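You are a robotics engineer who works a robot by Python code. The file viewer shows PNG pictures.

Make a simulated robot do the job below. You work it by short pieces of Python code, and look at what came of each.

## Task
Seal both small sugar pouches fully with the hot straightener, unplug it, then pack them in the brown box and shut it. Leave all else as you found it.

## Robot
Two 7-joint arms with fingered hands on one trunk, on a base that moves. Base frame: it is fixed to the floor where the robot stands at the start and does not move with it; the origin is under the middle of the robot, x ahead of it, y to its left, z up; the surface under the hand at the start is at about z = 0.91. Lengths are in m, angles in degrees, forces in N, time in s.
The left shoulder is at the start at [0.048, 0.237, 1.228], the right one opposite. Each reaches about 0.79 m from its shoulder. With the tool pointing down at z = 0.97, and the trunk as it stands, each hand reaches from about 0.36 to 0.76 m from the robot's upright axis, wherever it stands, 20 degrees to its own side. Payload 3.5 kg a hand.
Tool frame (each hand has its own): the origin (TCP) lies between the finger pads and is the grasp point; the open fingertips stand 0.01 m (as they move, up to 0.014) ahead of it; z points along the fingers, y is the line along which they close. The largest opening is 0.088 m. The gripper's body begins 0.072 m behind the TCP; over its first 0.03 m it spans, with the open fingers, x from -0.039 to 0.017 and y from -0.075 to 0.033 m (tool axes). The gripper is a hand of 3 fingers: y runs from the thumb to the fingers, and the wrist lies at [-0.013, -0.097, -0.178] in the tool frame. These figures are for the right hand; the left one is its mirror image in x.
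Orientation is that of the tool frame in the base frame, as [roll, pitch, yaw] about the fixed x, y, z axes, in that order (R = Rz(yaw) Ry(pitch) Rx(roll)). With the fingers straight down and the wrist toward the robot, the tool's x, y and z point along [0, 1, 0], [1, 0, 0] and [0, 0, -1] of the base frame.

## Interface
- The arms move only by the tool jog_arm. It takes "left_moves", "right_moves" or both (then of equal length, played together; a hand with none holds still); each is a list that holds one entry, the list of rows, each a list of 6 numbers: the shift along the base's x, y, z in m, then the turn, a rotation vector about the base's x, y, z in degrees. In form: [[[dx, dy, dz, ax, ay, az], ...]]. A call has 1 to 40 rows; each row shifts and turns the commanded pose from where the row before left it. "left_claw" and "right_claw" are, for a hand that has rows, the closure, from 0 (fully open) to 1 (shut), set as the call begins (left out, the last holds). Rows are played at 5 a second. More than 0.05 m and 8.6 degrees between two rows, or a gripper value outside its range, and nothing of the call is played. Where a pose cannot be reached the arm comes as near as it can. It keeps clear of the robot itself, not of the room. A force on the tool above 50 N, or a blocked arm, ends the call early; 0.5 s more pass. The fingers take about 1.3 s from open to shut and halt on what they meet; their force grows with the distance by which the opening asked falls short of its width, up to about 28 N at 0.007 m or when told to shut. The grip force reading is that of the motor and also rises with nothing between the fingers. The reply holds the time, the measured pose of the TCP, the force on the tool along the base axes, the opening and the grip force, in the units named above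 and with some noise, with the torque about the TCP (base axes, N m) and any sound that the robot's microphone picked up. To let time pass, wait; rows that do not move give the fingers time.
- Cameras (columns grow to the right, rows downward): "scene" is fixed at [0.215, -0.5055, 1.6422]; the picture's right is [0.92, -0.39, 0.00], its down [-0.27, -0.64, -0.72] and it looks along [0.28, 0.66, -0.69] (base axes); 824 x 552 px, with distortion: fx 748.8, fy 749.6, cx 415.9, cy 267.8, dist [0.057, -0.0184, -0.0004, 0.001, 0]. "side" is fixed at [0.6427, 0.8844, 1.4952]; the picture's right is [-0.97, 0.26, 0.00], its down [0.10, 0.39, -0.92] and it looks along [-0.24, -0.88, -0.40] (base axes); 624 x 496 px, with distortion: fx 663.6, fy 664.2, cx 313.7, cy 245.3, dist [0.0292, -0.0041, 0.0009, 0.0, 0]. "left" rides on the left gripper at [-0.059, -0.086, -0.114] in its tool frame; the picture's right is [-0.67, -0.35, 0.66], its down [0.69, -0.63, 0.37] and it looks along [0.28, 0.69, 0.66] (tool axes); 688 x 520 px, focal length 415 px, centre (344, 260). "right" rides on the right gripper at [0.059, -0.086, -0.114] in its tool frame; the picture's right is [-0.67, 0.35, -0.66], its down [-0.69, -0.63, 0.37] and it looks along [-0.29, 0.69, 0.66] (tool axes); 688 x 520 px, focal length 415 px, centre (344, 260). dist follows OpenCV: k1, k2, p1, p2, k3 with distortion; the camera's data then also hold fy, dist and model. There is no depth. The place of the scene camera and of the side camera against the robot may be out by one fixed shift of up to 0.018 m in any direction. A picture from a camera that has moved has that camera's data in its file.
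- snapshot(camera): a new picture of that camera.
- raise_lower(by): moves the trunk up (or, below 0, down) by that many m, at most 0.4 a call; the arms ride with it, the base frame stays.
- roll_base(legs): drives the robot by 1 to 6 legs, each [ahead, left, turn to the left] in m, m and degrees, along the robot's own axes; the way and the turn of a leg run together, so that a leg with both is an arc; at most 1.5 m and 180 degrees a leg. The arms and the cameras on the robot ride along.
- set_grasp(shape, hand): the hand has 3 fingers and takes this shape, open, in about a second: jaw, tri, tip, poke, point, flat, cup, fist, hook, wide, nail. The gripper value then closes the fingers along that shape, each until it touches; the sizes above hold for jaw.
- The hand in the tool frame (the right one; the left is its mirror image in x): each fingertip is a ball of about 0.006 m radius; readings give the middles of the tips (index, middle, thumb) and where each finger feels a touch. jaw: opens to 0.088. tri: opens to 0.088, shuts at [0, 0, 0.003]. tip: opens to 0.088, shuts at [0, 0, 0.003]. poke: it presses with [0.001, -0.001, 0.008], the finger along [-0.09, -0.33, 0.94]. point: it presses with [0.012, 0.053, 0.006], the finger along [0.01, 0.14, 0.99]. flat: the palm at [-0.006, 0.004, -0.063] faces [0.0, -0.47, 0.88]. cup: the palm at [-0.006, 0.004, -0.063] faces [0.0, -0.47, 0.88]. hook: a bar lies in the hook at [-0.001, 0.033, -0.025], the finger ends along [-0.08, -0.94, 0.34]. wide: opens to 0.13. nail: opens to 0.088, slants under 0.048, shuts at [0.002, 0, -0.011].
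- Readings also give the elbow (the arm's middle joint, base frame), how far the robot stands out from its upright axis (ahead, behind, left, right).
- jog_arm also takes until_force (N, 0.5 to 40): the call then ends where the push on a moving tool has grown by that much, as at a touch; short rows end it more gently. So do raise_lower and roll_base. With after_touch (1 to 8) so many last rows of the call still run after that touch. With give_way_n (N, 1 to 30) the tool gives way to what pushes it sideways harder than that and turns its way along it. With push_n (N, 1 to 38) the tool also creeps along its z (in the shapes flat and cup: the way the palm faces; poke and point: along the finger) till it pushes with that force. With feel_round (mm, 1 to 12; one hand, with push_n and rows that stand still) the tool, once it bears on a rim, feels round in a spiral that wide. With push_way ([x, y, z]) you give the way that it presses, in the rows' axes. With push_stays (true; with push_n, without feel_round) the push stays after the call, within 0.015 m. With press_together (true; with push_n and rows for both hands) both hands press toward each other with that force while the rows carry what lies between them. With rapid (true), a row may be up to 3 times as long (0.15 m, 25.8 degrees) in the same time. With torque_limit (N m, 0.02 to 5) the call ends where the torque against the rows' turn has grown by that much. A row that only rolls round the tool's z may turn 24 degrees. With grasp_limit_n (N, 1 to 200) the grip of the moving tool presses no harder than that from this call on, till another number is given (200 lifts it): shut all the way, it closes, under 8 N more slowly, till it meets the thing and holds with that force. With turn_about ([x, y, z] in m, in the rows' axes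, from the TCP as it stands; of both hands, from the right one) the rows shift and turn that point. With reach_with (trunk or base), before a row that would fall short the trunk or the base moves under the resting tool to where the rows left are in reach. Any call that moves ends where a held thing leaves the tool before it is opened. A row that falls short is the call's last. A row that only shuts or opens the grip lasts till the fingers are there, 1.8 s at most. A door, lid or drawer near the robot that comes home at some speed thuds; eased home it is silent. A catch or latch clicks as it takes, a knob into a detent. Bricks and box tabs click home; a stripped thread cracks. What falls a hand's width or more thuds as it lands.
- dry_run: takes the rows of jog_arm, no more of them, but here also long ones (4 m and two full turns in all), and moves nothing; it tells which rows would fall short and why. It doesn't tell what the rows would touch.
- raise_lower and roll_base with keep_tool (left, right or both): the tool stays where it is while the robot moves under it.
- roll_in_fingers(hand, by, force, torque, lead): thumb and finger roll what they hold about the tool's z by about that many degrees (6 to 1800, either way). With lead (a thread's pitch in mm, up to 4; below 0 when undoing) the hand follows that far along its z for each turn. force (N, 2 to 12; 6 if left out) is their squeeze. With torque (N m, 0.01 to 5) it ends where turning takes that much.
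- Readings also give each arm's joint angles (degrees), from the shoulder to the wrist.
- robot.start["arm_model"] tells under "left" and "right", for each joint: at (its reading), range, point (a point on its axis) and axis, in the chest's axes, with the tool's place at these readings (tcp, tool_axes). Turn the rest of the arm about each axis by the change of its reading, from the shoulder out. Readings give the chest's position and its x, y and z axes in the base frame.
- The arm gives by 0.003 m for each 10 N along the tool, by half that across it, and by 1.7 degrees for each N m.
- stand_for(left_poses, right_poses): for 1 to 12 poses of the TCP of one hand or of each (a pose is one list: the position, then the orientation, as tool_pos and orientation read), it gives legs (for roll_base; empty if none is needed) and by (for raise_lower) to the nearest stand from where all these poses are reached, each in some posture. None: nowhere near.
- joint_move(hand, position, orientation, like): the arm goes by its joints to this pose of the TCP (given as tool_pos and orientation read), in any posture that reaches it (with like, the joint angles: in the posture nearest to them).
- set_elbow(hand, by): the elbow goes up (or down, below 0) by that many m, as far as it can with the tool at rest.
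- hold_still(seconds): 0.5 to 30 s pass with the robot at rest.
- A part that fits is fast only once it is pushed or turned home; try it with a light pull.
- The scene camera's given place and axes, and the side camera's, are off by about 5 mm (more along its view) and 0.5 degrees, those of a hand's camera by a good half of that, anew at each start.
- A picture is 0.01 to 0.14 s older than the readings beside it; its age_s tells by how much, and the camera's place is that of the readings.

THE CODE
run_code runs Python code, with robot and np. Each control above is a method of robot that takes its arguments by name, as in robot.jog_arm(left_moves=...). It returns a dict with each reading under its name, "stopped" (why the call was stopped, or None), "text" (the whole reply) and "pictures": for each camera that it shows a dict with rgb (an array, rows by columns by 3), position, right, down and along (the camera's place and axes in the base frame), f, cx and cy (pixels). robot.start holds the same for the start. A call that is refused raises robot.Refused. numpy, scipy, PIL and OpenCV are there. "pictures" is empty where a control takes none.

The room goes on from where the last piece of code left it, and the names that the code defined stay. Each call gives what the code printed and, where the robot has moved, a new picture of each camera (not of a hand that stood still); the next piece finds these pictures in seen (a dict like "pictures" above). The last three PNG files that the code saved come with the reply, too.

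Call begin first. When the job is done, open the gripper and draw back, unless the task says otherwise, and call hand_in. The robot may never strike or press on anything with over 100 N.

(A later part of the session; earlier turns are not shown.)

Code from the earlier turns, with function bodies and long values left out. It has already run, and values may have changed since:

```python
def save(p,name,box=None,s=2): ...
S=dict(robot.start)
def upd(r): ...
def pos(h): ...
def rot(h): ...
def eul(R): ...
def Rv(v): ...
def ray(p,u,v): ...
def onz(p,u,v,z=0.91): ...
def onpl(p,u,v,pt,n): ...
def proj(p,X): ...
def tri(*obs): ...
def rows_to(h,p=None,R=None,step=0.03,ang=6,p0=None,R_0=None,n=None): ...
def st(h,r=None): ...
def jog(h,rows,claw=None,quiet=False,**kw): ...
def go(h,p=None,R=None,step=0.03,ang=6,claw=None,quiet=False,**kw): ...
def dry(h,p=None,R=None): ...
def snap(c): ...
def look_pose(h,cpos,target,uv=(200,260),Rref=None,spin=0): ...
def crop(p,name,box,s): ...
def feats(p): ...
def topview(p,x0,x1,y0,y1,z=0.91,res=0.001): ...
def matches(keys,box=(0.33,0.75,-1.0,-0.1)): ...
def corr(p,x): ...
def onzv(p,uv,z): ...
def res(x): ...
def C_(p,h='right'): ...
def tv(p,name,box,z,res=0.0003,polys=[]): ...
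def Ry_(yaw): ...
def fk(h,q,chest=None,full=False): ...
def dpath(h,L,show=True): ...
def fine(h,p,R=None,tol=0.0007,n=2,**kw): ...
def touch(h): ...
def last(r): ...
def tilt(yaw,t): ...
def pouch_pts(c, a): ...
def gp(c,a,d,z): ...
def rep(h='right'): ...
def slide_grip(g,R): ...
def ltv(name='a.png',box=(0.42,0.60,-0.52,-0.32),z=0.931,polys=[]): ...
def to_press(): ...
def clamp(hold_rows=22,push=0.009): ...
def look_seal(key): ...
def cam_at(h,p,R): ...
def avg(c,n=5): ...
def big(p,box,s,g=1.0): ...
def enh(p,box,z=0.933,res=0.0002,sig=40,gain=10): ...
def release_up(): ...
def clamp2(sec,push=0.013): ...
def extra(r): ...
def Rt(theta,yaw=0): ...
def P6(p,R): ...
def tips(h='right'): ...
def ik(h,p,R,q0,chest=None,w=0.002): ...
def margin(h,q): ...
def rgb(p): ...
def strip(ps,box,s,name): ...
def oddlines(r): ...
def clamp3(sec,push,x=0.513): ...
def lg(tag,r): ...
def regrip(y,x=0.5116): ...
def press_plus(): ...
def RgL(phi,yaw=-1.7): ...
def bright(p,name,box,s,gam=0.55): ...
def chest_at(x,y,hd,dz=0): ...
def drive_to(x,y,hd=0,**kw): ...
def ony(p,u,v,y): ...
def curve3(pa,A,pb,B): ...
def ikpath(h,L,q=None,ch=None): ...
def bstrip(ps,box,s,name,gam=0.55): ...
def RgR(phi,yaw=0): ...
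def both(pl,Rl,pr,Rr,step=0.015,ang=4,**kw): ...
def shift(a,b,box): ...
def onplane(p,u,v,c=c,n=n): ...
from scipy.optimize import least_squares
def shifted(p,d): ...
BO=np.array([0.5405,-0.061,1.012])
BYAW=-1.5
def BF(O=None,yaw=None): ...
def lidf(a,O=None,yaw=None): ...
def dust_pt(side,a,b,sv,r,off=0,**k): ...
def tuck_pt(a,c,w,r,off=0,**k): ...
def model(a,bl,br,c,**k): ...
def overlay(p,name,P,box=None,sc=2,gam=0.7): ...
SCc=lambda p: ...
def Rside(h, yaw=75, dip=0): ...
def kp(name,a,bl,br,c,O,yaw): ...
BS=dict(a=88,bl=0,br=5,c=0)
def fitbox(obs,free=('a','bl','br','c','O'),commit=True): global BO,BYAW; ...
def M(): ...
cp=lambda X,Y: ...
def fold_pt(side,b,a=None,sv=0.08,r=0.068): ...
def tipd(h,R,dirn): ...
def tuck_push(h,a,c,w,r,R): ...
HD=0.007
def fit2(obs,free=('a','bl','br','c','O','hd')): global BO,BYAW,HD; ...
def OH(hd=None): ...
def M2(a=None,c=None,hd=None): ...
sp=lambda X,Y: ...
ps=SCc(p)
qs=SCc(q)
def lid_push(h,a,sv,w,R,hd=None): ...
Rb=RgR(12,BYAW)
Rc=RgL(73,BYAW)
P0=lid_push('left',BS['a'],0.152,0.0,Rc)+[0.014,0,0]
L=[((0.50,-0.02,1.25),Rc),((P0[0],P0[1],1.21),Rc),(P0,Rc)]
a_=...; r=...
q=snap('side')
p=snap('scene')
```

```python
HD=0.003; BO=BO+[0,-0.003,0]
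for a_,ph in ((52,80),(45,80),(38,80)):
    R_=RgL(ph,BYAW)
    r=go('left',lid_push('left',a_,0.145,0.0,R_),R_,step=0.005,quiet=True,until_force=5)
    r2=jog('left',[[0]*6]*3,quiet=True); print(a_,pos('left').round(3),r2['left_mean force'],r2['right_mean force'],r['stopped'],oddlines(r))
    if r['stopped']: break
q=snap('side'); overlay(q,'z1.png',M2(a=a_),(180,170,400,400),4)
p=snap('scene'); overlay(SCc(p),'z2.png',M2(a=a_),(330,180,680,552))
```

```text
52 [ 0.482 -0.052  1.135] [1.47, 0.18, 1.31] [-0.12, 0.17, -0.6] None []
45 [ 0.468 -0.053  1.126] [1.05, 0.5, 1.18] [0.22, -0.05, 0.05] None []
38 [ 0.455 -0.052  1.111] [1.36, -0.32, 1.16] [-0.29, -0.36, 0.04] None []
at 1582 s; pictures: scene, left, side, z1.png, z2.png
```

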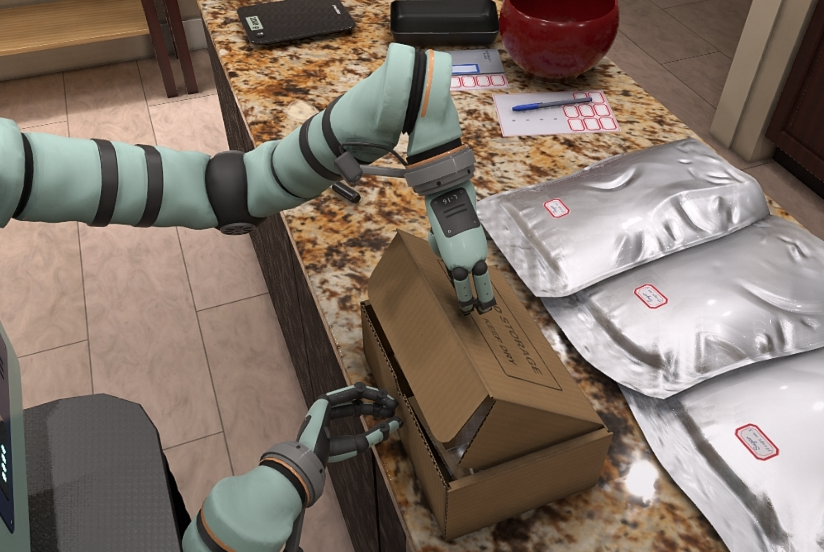

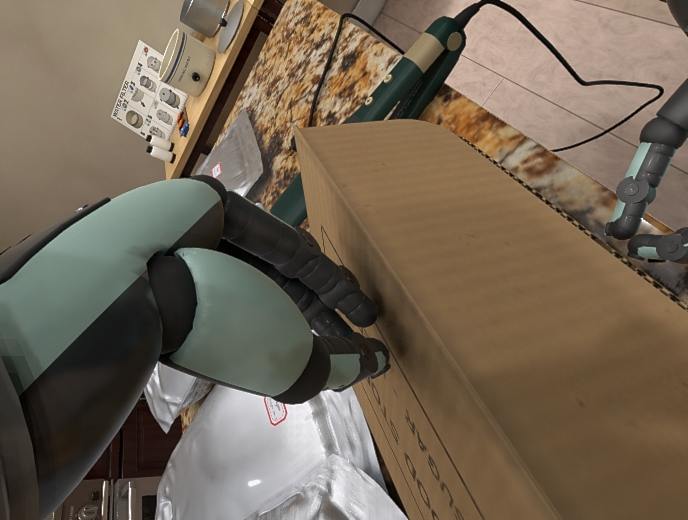

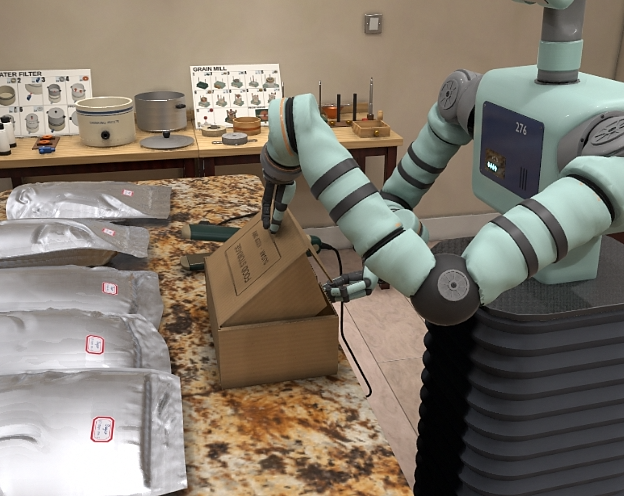

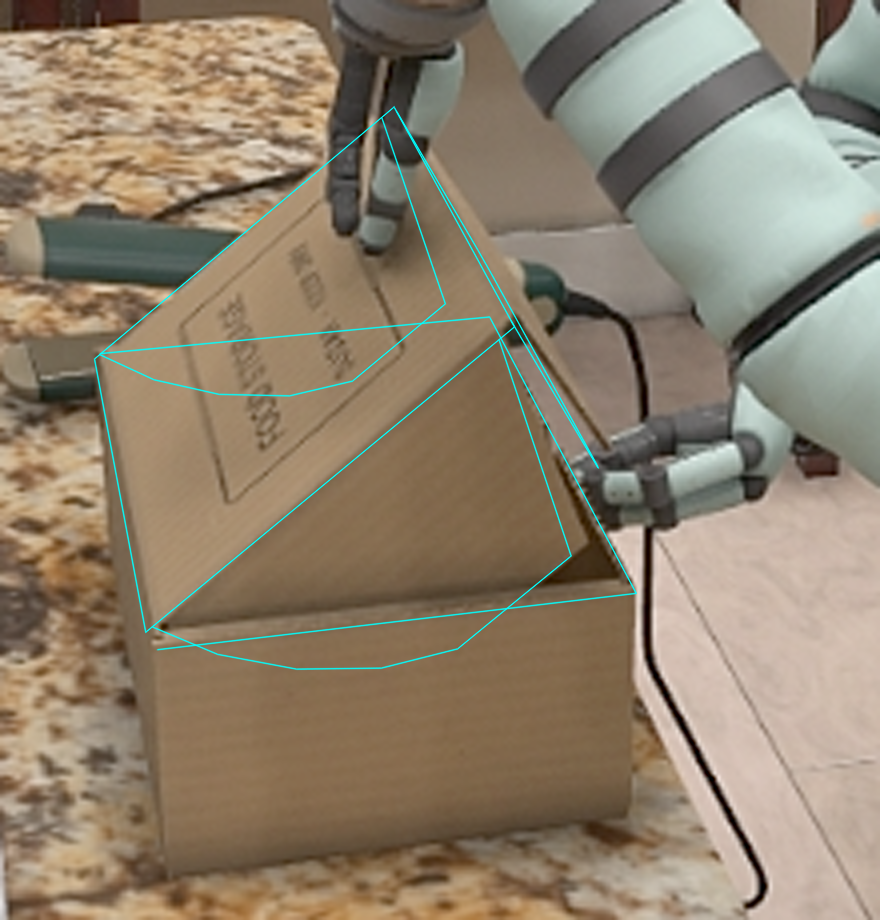

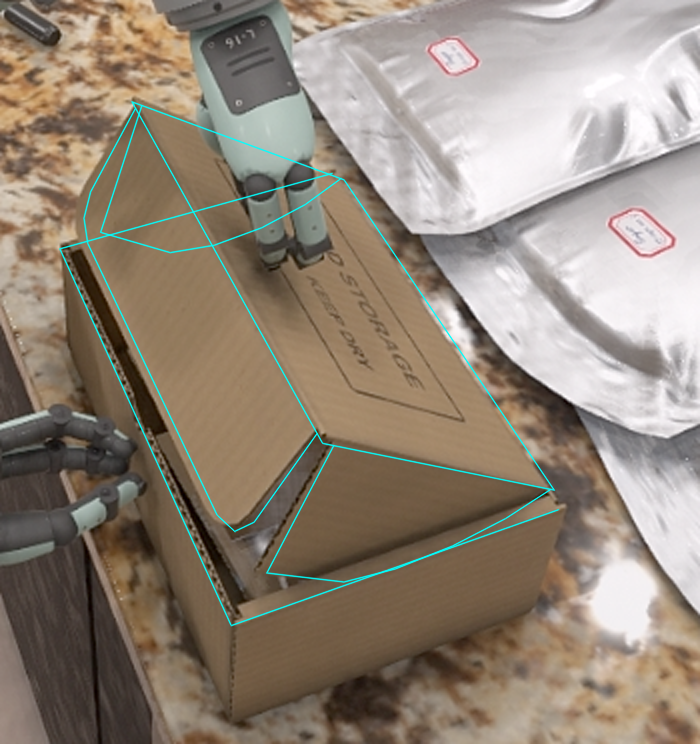

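```python
def tk(a,c,r,R,w=0.0):
    p0=tuck_pt(a,c,w,r,O=OH()); out=tuck_pt(a,c,w,r,off=1,O=OH())-p0
    return p0+out*tipd('right',R,-out)
Rb=RgR(20,BYAW)
P1=tk(38.5,90,0.047,Rb); print(P1,tk(38.5,109,0.045,Rb),tk(22,108,0.04,Rb))
go('right',(0.355,-0.058,0.99),None,step=0.01,quiet=True)
go('right',(0.36,-0.056,P1[2]),Rb,step=0.015)
for c in (92,98,104,110):
    r=go('right',tk(38.5,c,0.046,Rb),Rb,step=0.004,quiet=True,until_force=5)
    r2=jog('right',[[0]*6]*3,quiet=True); print(c,pos('right').round(3),r2['left_mean force'],r2['right_mean force'],r['stopped'],oddlines(r))
q=snap('side'); overlay(q,'z1.png',M2(a=38.5,c=110),(180,170,400,400),4)
p=snap('scene'); overlay(SCc(p),'z2.png',M2(a=38.5,c=110),(330,180,680,552))
```

```text
[ 0.3892 -0.0502  1.0885] [ 0.4028 -0.0507  1.0789] [ 0.3876 -0.0501  1.0367]
right pos [ 0.3623 -0.0552  1.0893] ori [-179.1, 70.2, 179.3] F [0.3, 0.3, -0.3] T [0.01, 0.0, 0.0] gap 0.0045 grip 0.0 t 1584.6 stop None
92 [ 0.389 -0.051  1.088] [0.84, 0.25, 0.79] [-0.07, -0.01, 0.05] None []
98 [ 0.394 -0.05   1.083] [0.41, -0.02, 0.65] [-0.82, -0.32, 0.42] None []
104 [ 0.399 -0.051  1.08 ] [1.11, -0.01, 0.21] [-0.86, -0.05, 0.51] None []
110 [ 0.403 -0.051  1.077] [1.89, 0.0, 1.5] [-3.19, 0.37, 0.53] None []
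at 1593 s; pictures: scene, right, side, z1.png, z2.png
```

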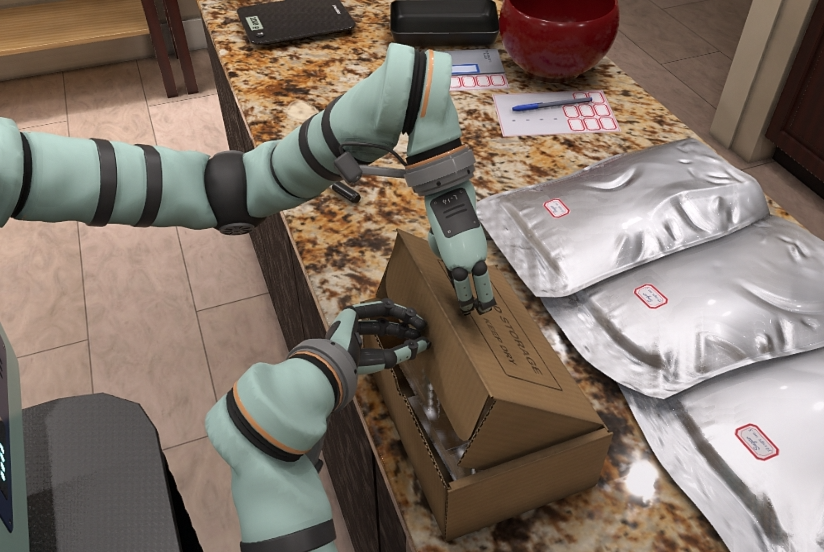

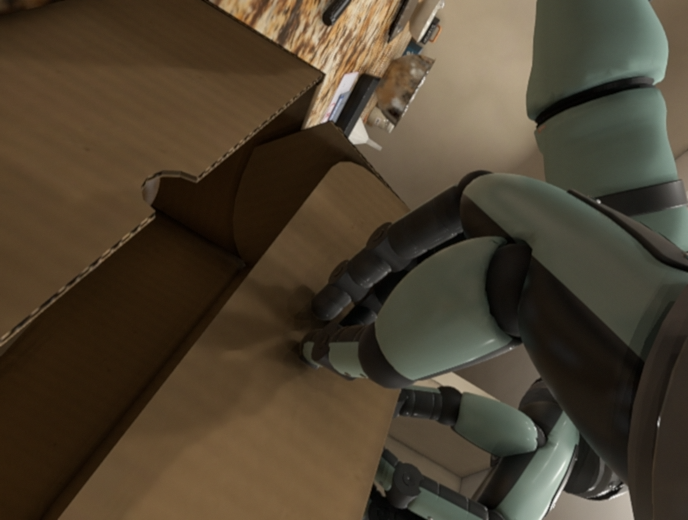

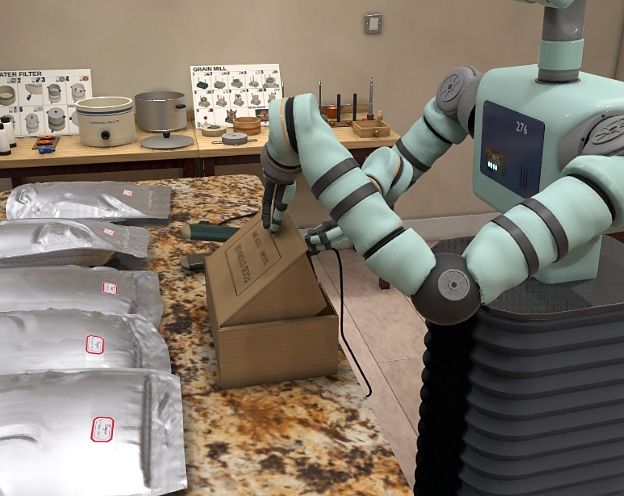

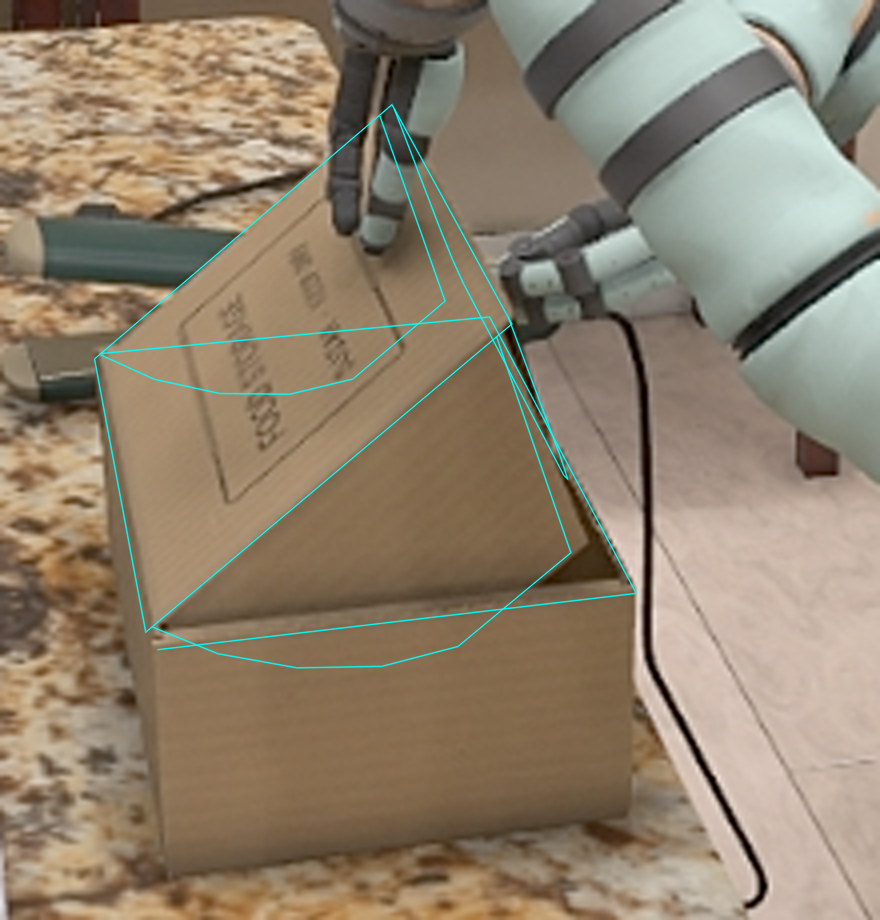

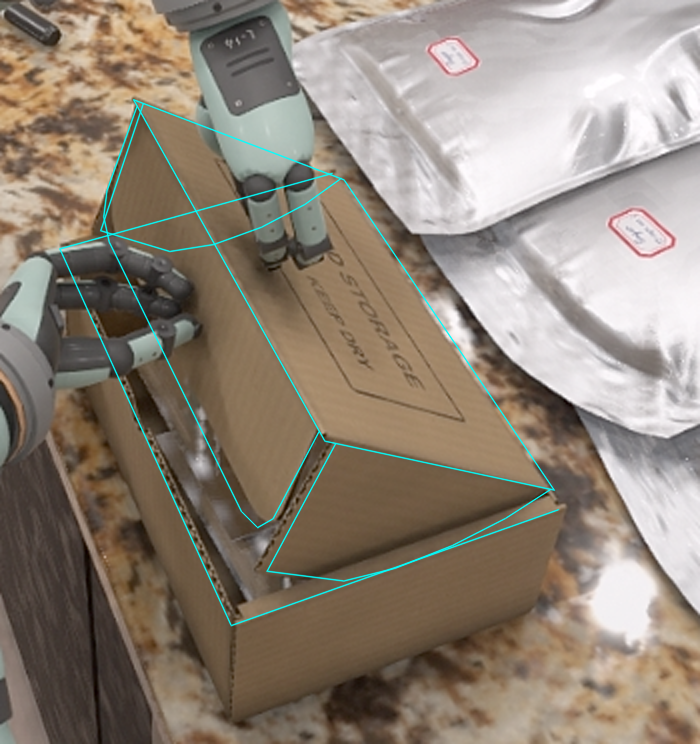

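```python
Rc=RgL(80,BYAW)
for a_,c,r_ in ((33,110,0.044),(28,109.5,0.042),(22.5,108.5,0.04)):
    r=both(lid_push('left',a_-0.5,0.145,0.0,Rc),Rc,tk(a_,c,r_,Rb),Rb,step=0.003,until_force=6)
    r2=upd(robot.hold_still(seconds=0.6)); print(a_,r2['left_mean force'],r2['right_mean force'])
    if r['stopped']: break
q=snap('side'); overlay(q,'z1.png',M2(a=a_,c=c),(180,170,400,400),4)
p=snap('scene'); crop(p,'z2.png',(330,230,640,552),3)
```

```text
left pos [ 0.446  -0.0525  1.1018] ori [179.7, -10.0, -2.0] F [1.1, 0.1, 3.4] T [-0.04, 0.0, 0.02] gap 0.0032 grip 0.0 t 1594.6 stop None
right pos [ 0.3978 -0.0517  1.0651] ori [-179.8, 69.9, 177.8] F [-3.3, -0.5, -0.5] T [0.03, -0.06, -0.01] gap 0.0034 grip 0.2 t 1594.6 stop None
None []
33 [1.0, -0.11, 3.27] [-3.55, -0.84, 0.09]
left pos [ 0.4379 -0.0513  1.0915] ori [-179.9, -10.2, -2.1] F [3.6, -1.5, 3.2] T [-0.01, -0.04, -0.03] gap 0.0035 grip 0.0 t 1596.7 stop None
right pos [ 0.3928 -0.0503  1.0518] ori [-179.9, 70.0, 178.3] F [-4.1, -0.9, -1.6] T [0.04, -0.01, 0.04] gap 0.0036 grip 0.1 t 1596.7 stop None
None []
28 [3.27, -1.14, 2.87] [-3.8, -0.62, -1.42]
left pos [ 0.4329 -0.0519  1.0794] ori [-179.8, -9.7, -2.1] F [1.5, 0.5, 3.2] T [-0.03, 0.01, 0.02] gap 0.0035 grip 0.0 t 1598.8 stop None
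right pos [ 0.3883 -0.0498  1.0385] ori [-179.6, 70.0, 178.5] F [-2.2, -0.9, -0.3] T [0.01, 0.0, 0.04] gap 0.0035 grip 0.0 t 1598.8 stop None
None []
22.5 [1.14, 0.37, 3.46] [-3.46, 0.12, -2.04]
at 1599 s; pictures: scene, right, left, side, z1.png, z2.png
```

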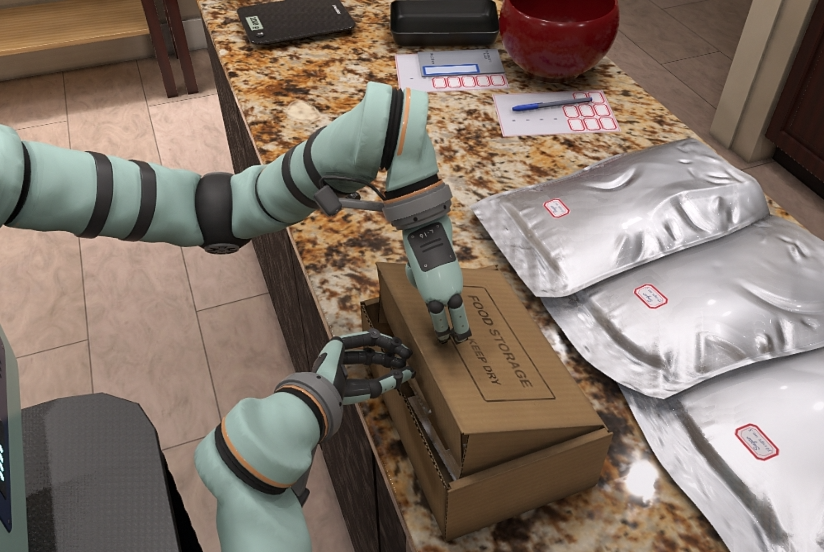

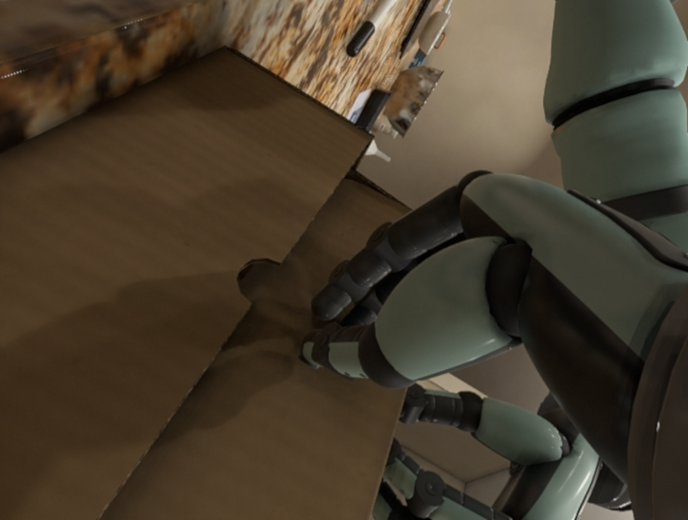

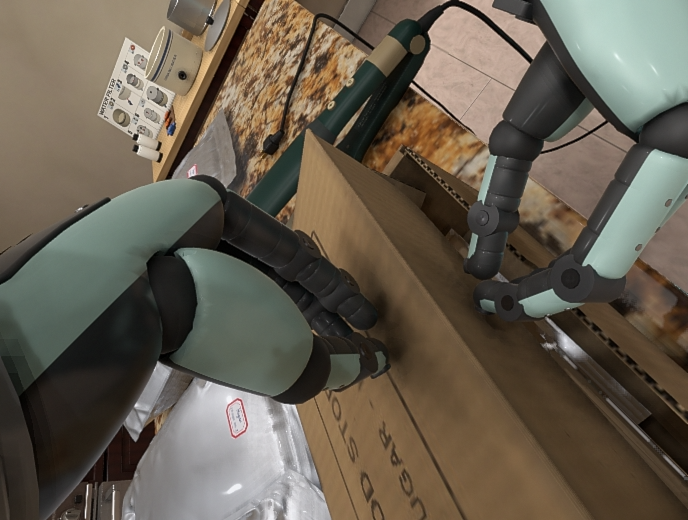

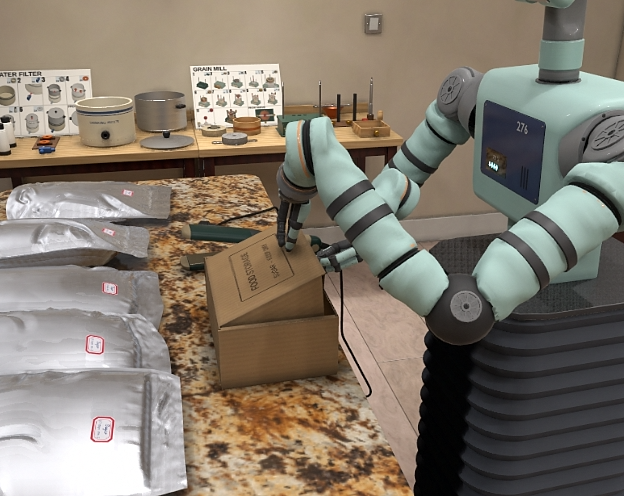

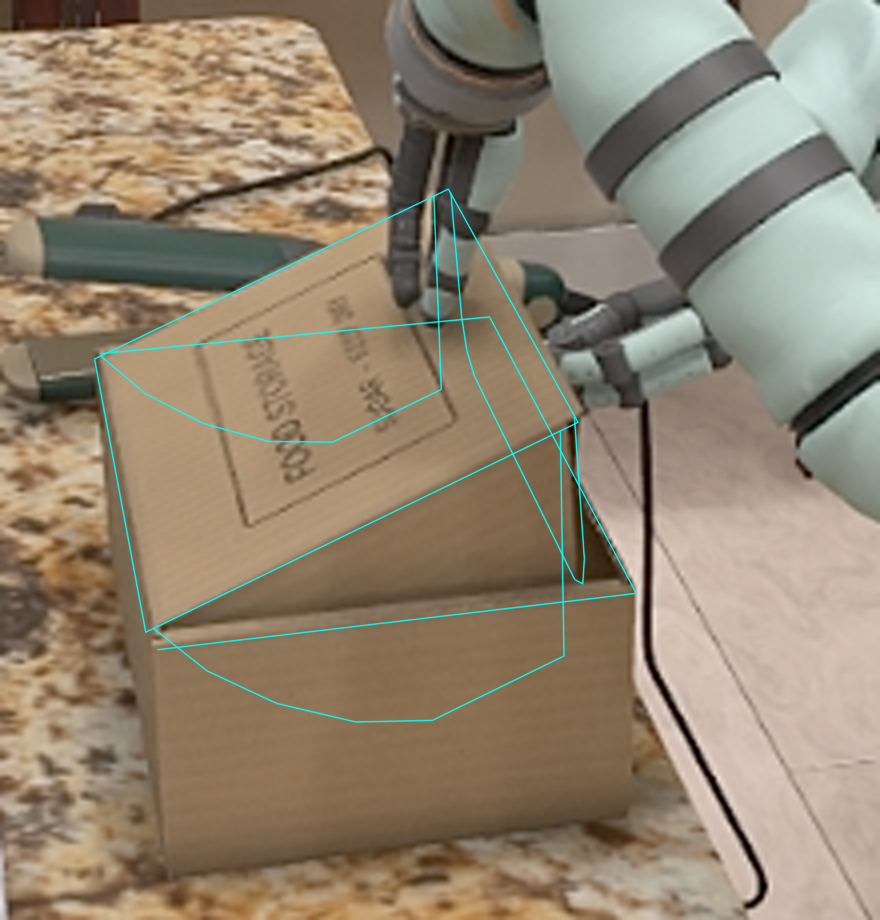

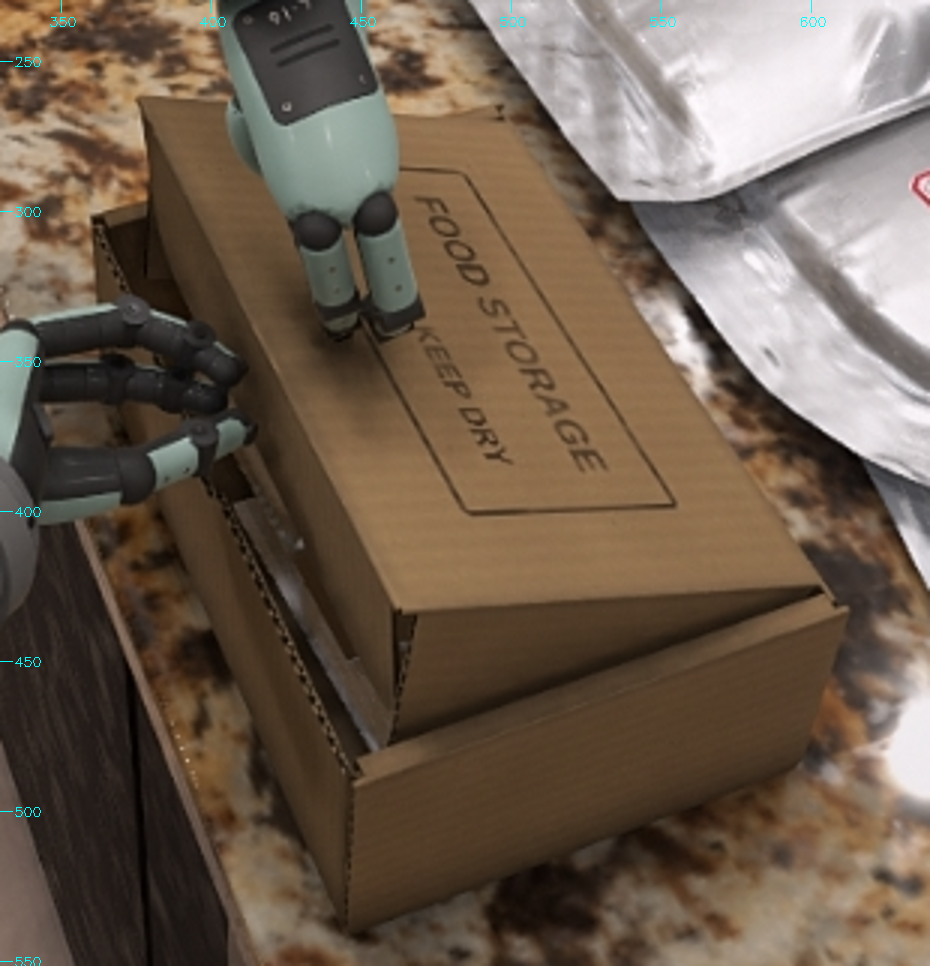

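```python
r=both(lid_push('left',20,0.145,0.0,Rc),Rc,tk(20.5,106,0.036,Rb),Rb,step=0.003,until_force=6)
go('right',pos('right')+[-0.015,0,0.004],None,step=0.003,quiet=True)
go('right',(0.345,-0.06,1.05),None,step=0.01)
p=snap('scene'); crop(p,'z1.png',(330,230,640,552),3)
for a_ in (17,14,11,8):
    r=go('left',lid_push('left',a_,0.147,0.0,Rc),Rc,step=0.003,quiet=True,until_force=6)
    r2=jog('left',[[0]*6]*3,quiet=True); print(a_,pos('left').round(3),r2['left_mean force'],r['stopped'],oddlines(r),oddlines(r2))
    if r['stopped'] or r2['left_mean force'][2]>7: break
p=snap('scene'); crop(p,'z2.png',(330,230,640,552),3)
```

```text
left pos [ 0.4286 -0.0504  1.0744] ori [180.0, -10.1, -1.9] F [2.6, 1.5, 2.7] T [0.01, -0.02, 0.02] gap 0.0033 grip 0.0 t 1600.3 stop None
right pos [ 0.3861 -0.0507  1.0378] ori [-179.6, 69.9, 178.5] F [-3.1, 0.7, -2.4] T [0.04, 0.01, 0.01] gap 0.004 grip 0.1 t 1600.3 stop None
None []
right pos [ 0.3447 -0.0591  1.0525] ori [-179.5, 69.9, 178.0] F [-0.1, 0.2, 0.4] T [0.01, -0.01, -0.01] gap 0.004 grip 0.1 t 1602.8 stop None
17 [ 0.424 -0.051  1.068] [-0.01, 0.3, 0.56] None [] []
14 [ 0.422 -0.052  1.062] [0.4, -0.36, 0.63] None [] []
11 [ 0.419 -0.052  1.052] [0.29, 0.11, 0.48] None [] []
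8 [ 0.415 -0.05   1.047] [-0.13, -0.23, 0.57] None [] []
at 1610 s; pictures: scene, right, left, side, z1.png, z2.png
```

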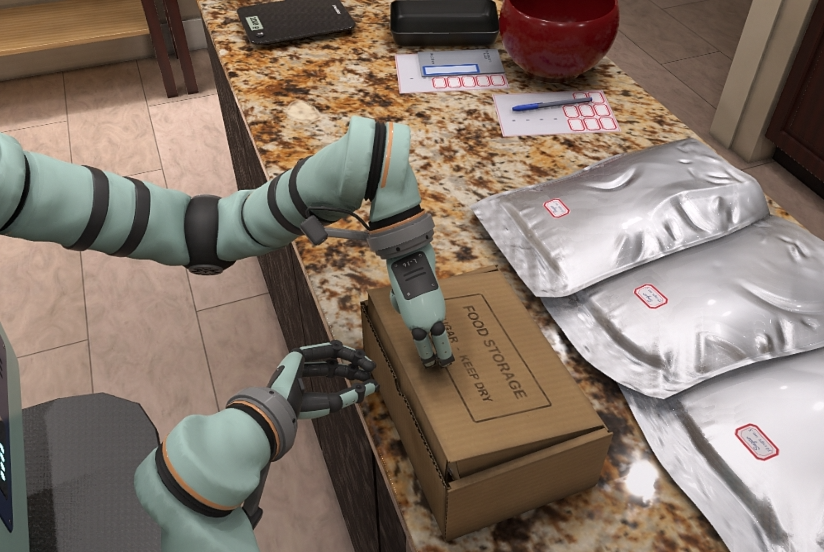

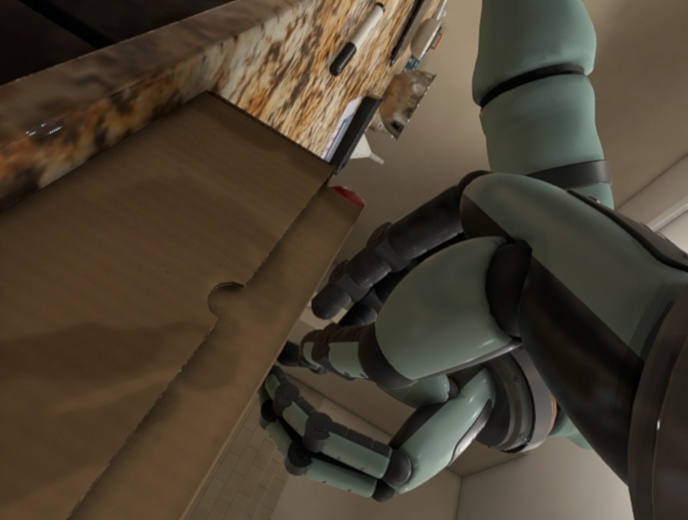

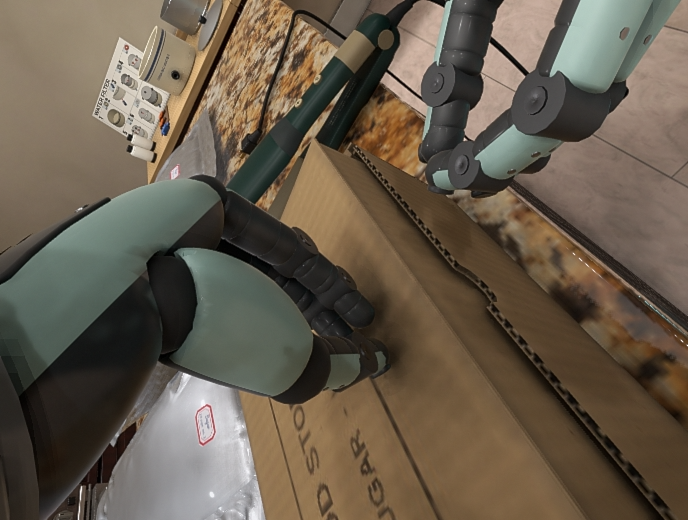

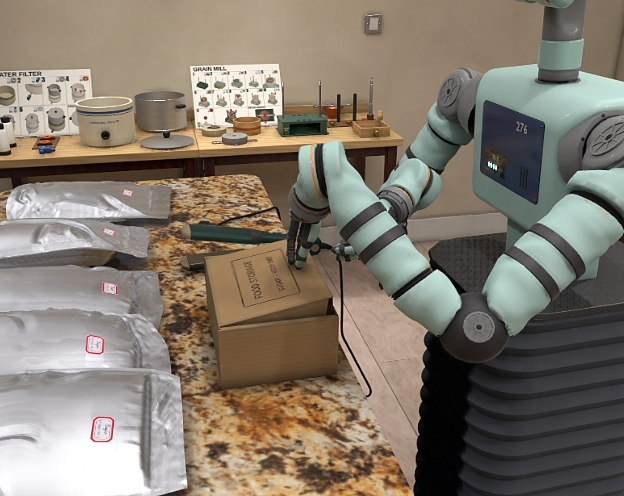

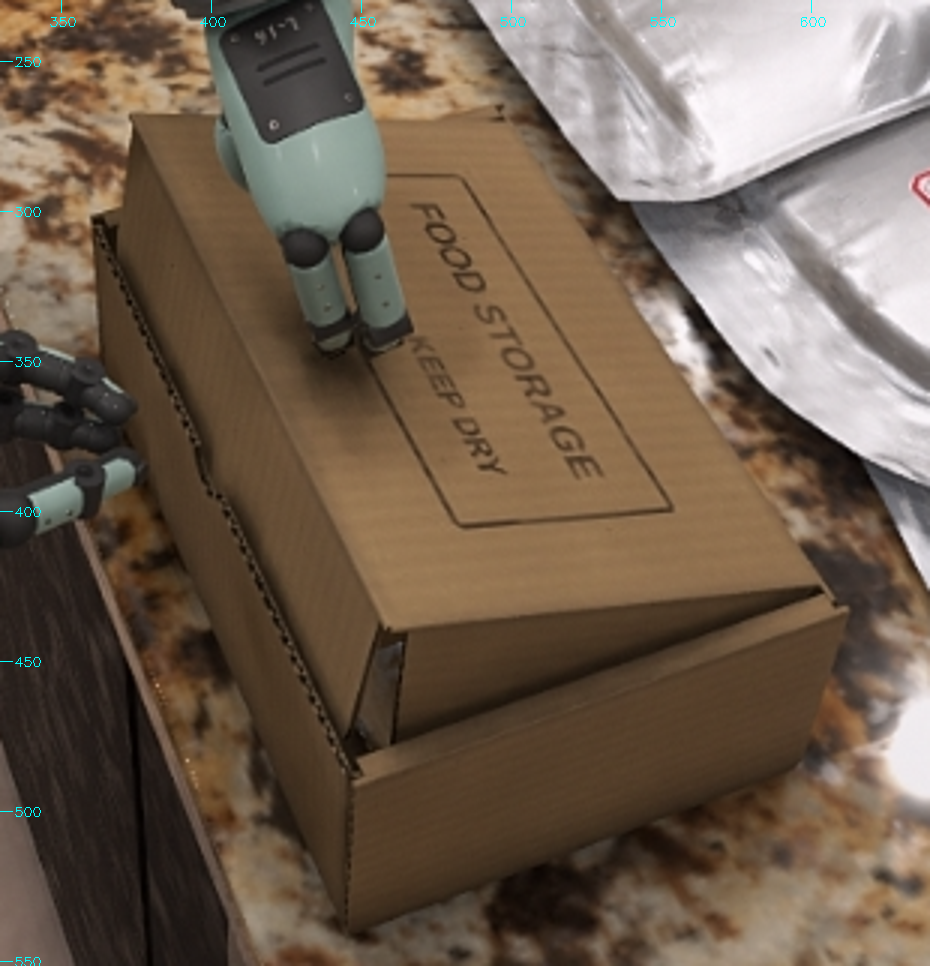

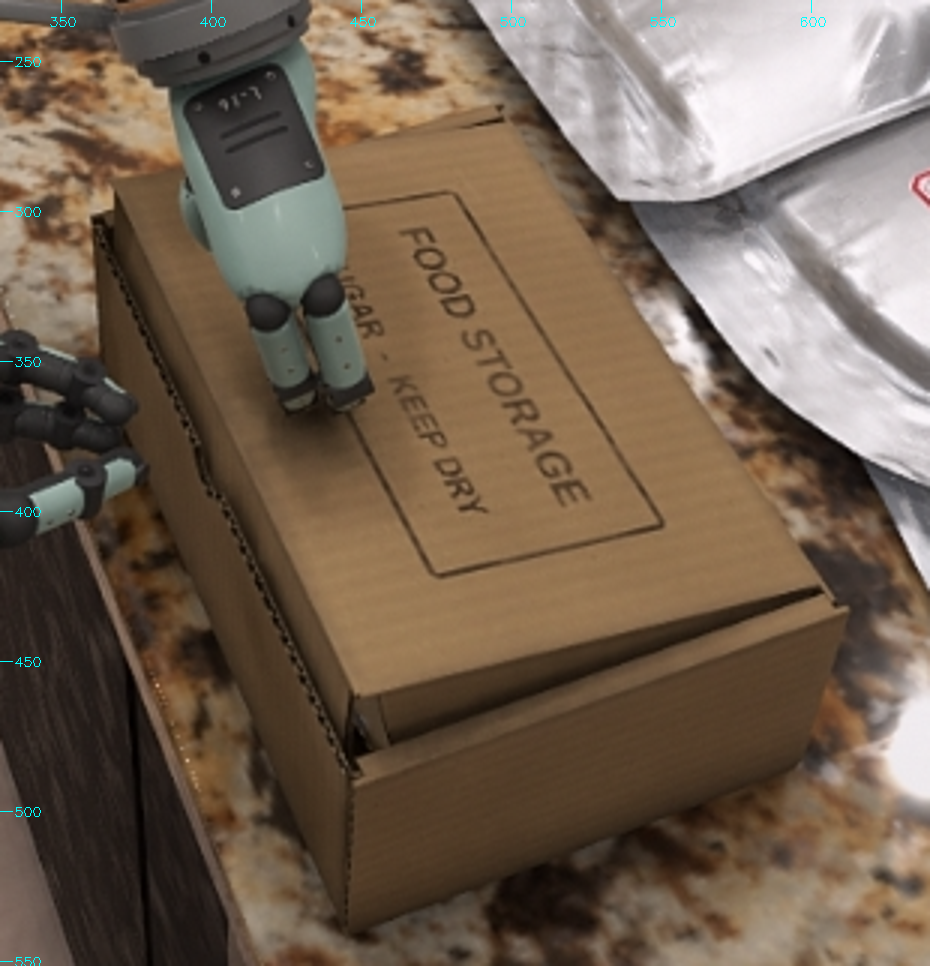

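```python
for a_ in (6,4,2.5,1,0,-1):
    r=go('left',lid_push('left',a_,0.148,0.0,Rc),Rc,step=0.002,quiet=True,until_force=8)
    r2=jog('left',[[0]*6]*4,quiet=True); print(a_,pos('left').round(4),r2['left_mean force'],r['stopped'],oddlines(r),oddlines(r2))
    if r['stopped'] or r2['left_mean force'][2]>7: break
p=snap('scene'); crop(p,'z2.png',(330,230,640,552),3)
q=snap('side'); crop(q,'z1.png',(190,220,380,400),5)
```

```text
6 [ 0.416  -0.0527  1.0409] [-0.39, 0.58, 0.86] None [] []
4 [ 0.4146 -0.0505  1.0338] [-0.02, -0.22, 0.61] None [] []
2.5 [ 0.4144 -0.0506  1.0298] [0.02, 0.32, 0.79] None [] []
1 [ 0.4113 -0.0507  1.0282] [0.01, -0.14, 0.65] None [] []
0 [ 0.4119 -0.0514  1.0248] [-0.29, 0.23, 0.64] None [] []
-1 [ 0.4127 -0.0511  1.0216] [-0.08, -0.54, 0.71] None [] []
at 1622 s; pictures: scene, left, side, z2.png, z1.png
```

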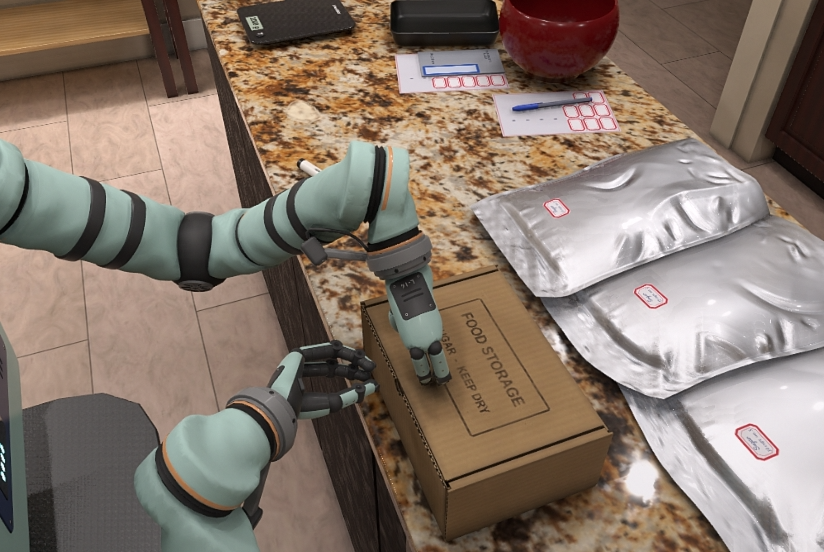

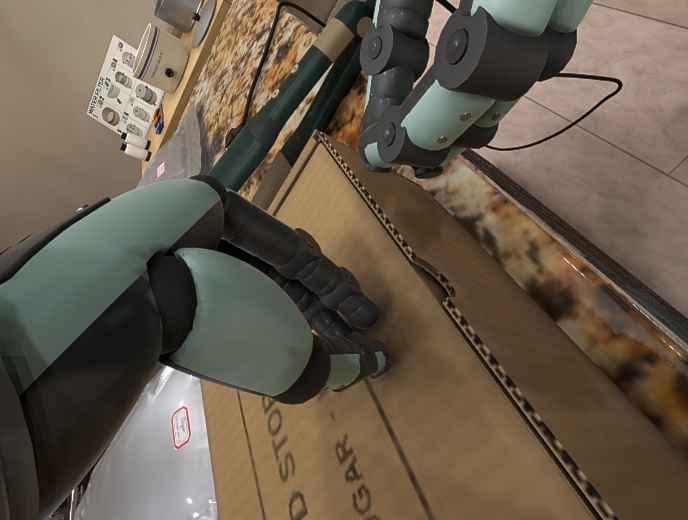

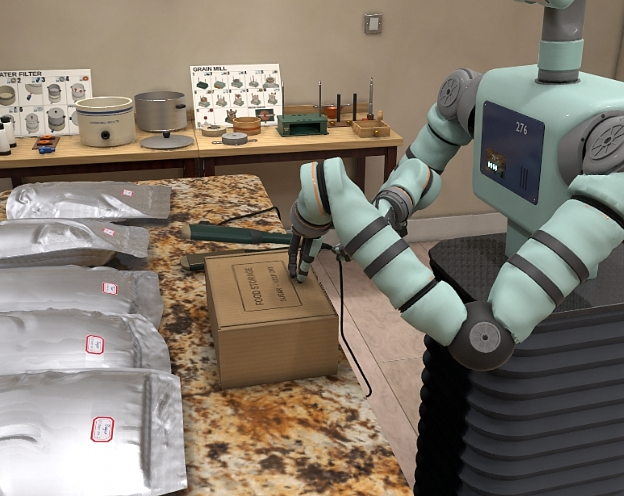

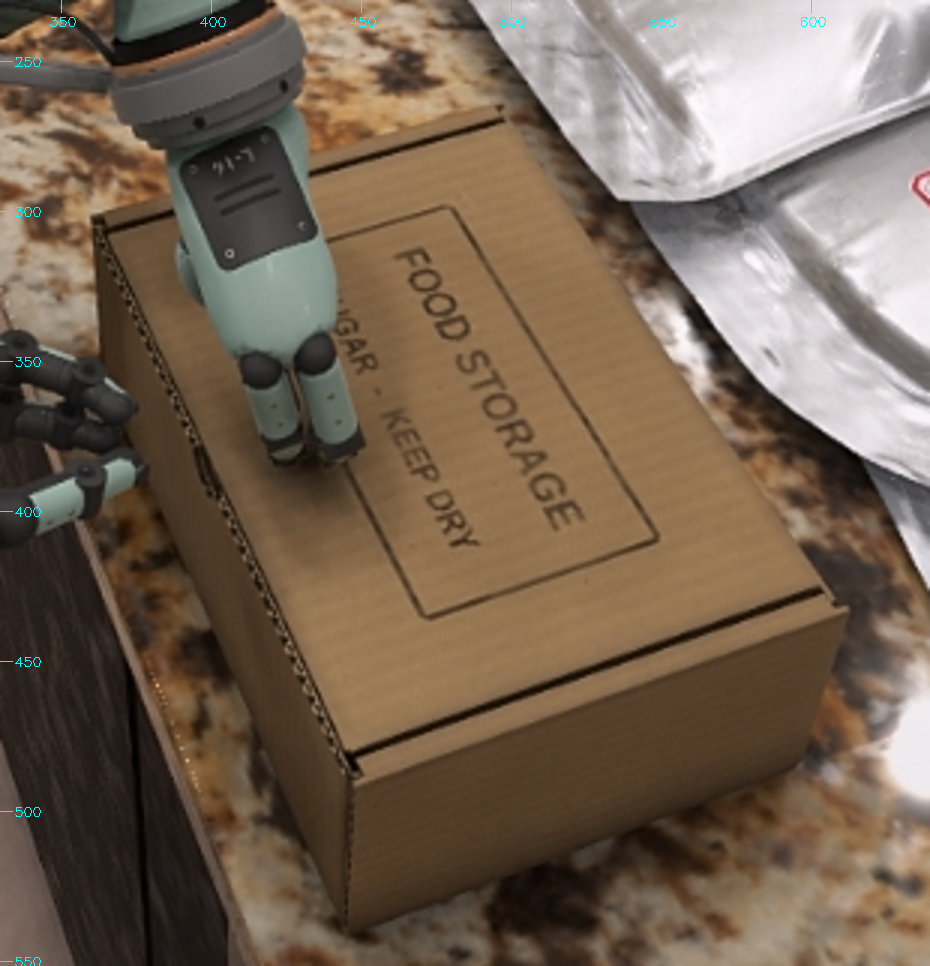

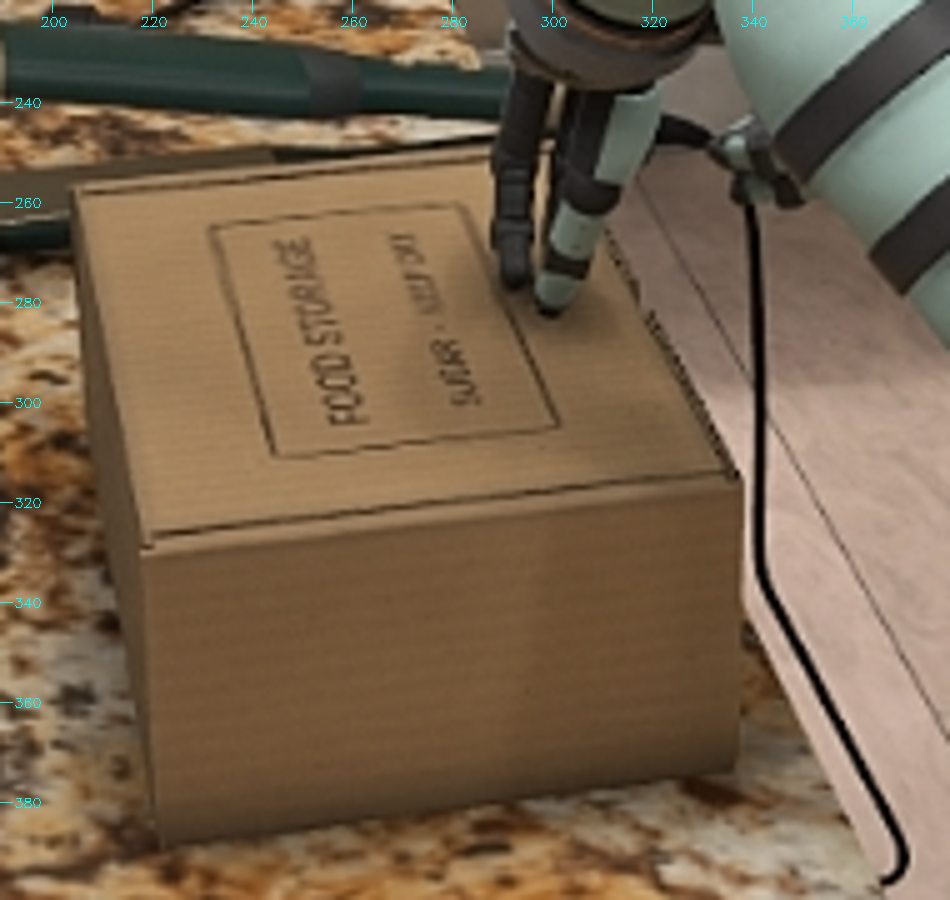

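```python
for i in range(4):
    r=jog('left',[[0,0,-0.002,0,0,0]]+[[0]*6]*4,quiet=True); print(pos('left').round(4),r['left_mean force'],r['stopped'],oddlines(r))
    if r['stopped'] or r['left_mean force'][2]>4: break
r=robot.hold_still(seconds=2); print(r['left_mean force'],oddlines(r))
p=snap('scene'); crop(p,'z2.png',(330,230,640,552),3)
r=go('left',pos('left')+[0,0,0.05],None,step=0.003); print(oddlines(r))
r=robot.hold_still(seconds=2); print(oddlines(r))
p=snap('scene'); crop(p,'z3.png',(330,230,640,552),3)
q=snap('side'); crop(q,'z1.png',(190,220,380,400),5)
```

```text
[ 0.4124 -0.0514  1.0211] [-0.09, -0.05, 0.48] None []
[ 0.4136 -0.0511  1.0187] [-0.08, 0.19, 0.68] None []
[ 0.4154 -0.0514  1.0154] [0.05, -0.29, 1.02] None []
[ 0.4138 -0.0516  1.014 ] [-0.03, -0.14, 1.53] None []
[-0.14, -0.22, 0.9] []
left pos [ 0.4149 -0.0528  1.063 ] ori [180.0, -10.0, -2.0] F [-0.5, 0.0, -0.2] T [0.03, 0.04, -0.04] gap 0.003 grip 0.1 t 1632.8 stop None
[]
[]
at 1635 s; pictures: scene, left, side, z2.png, z3.png, z1.png
```

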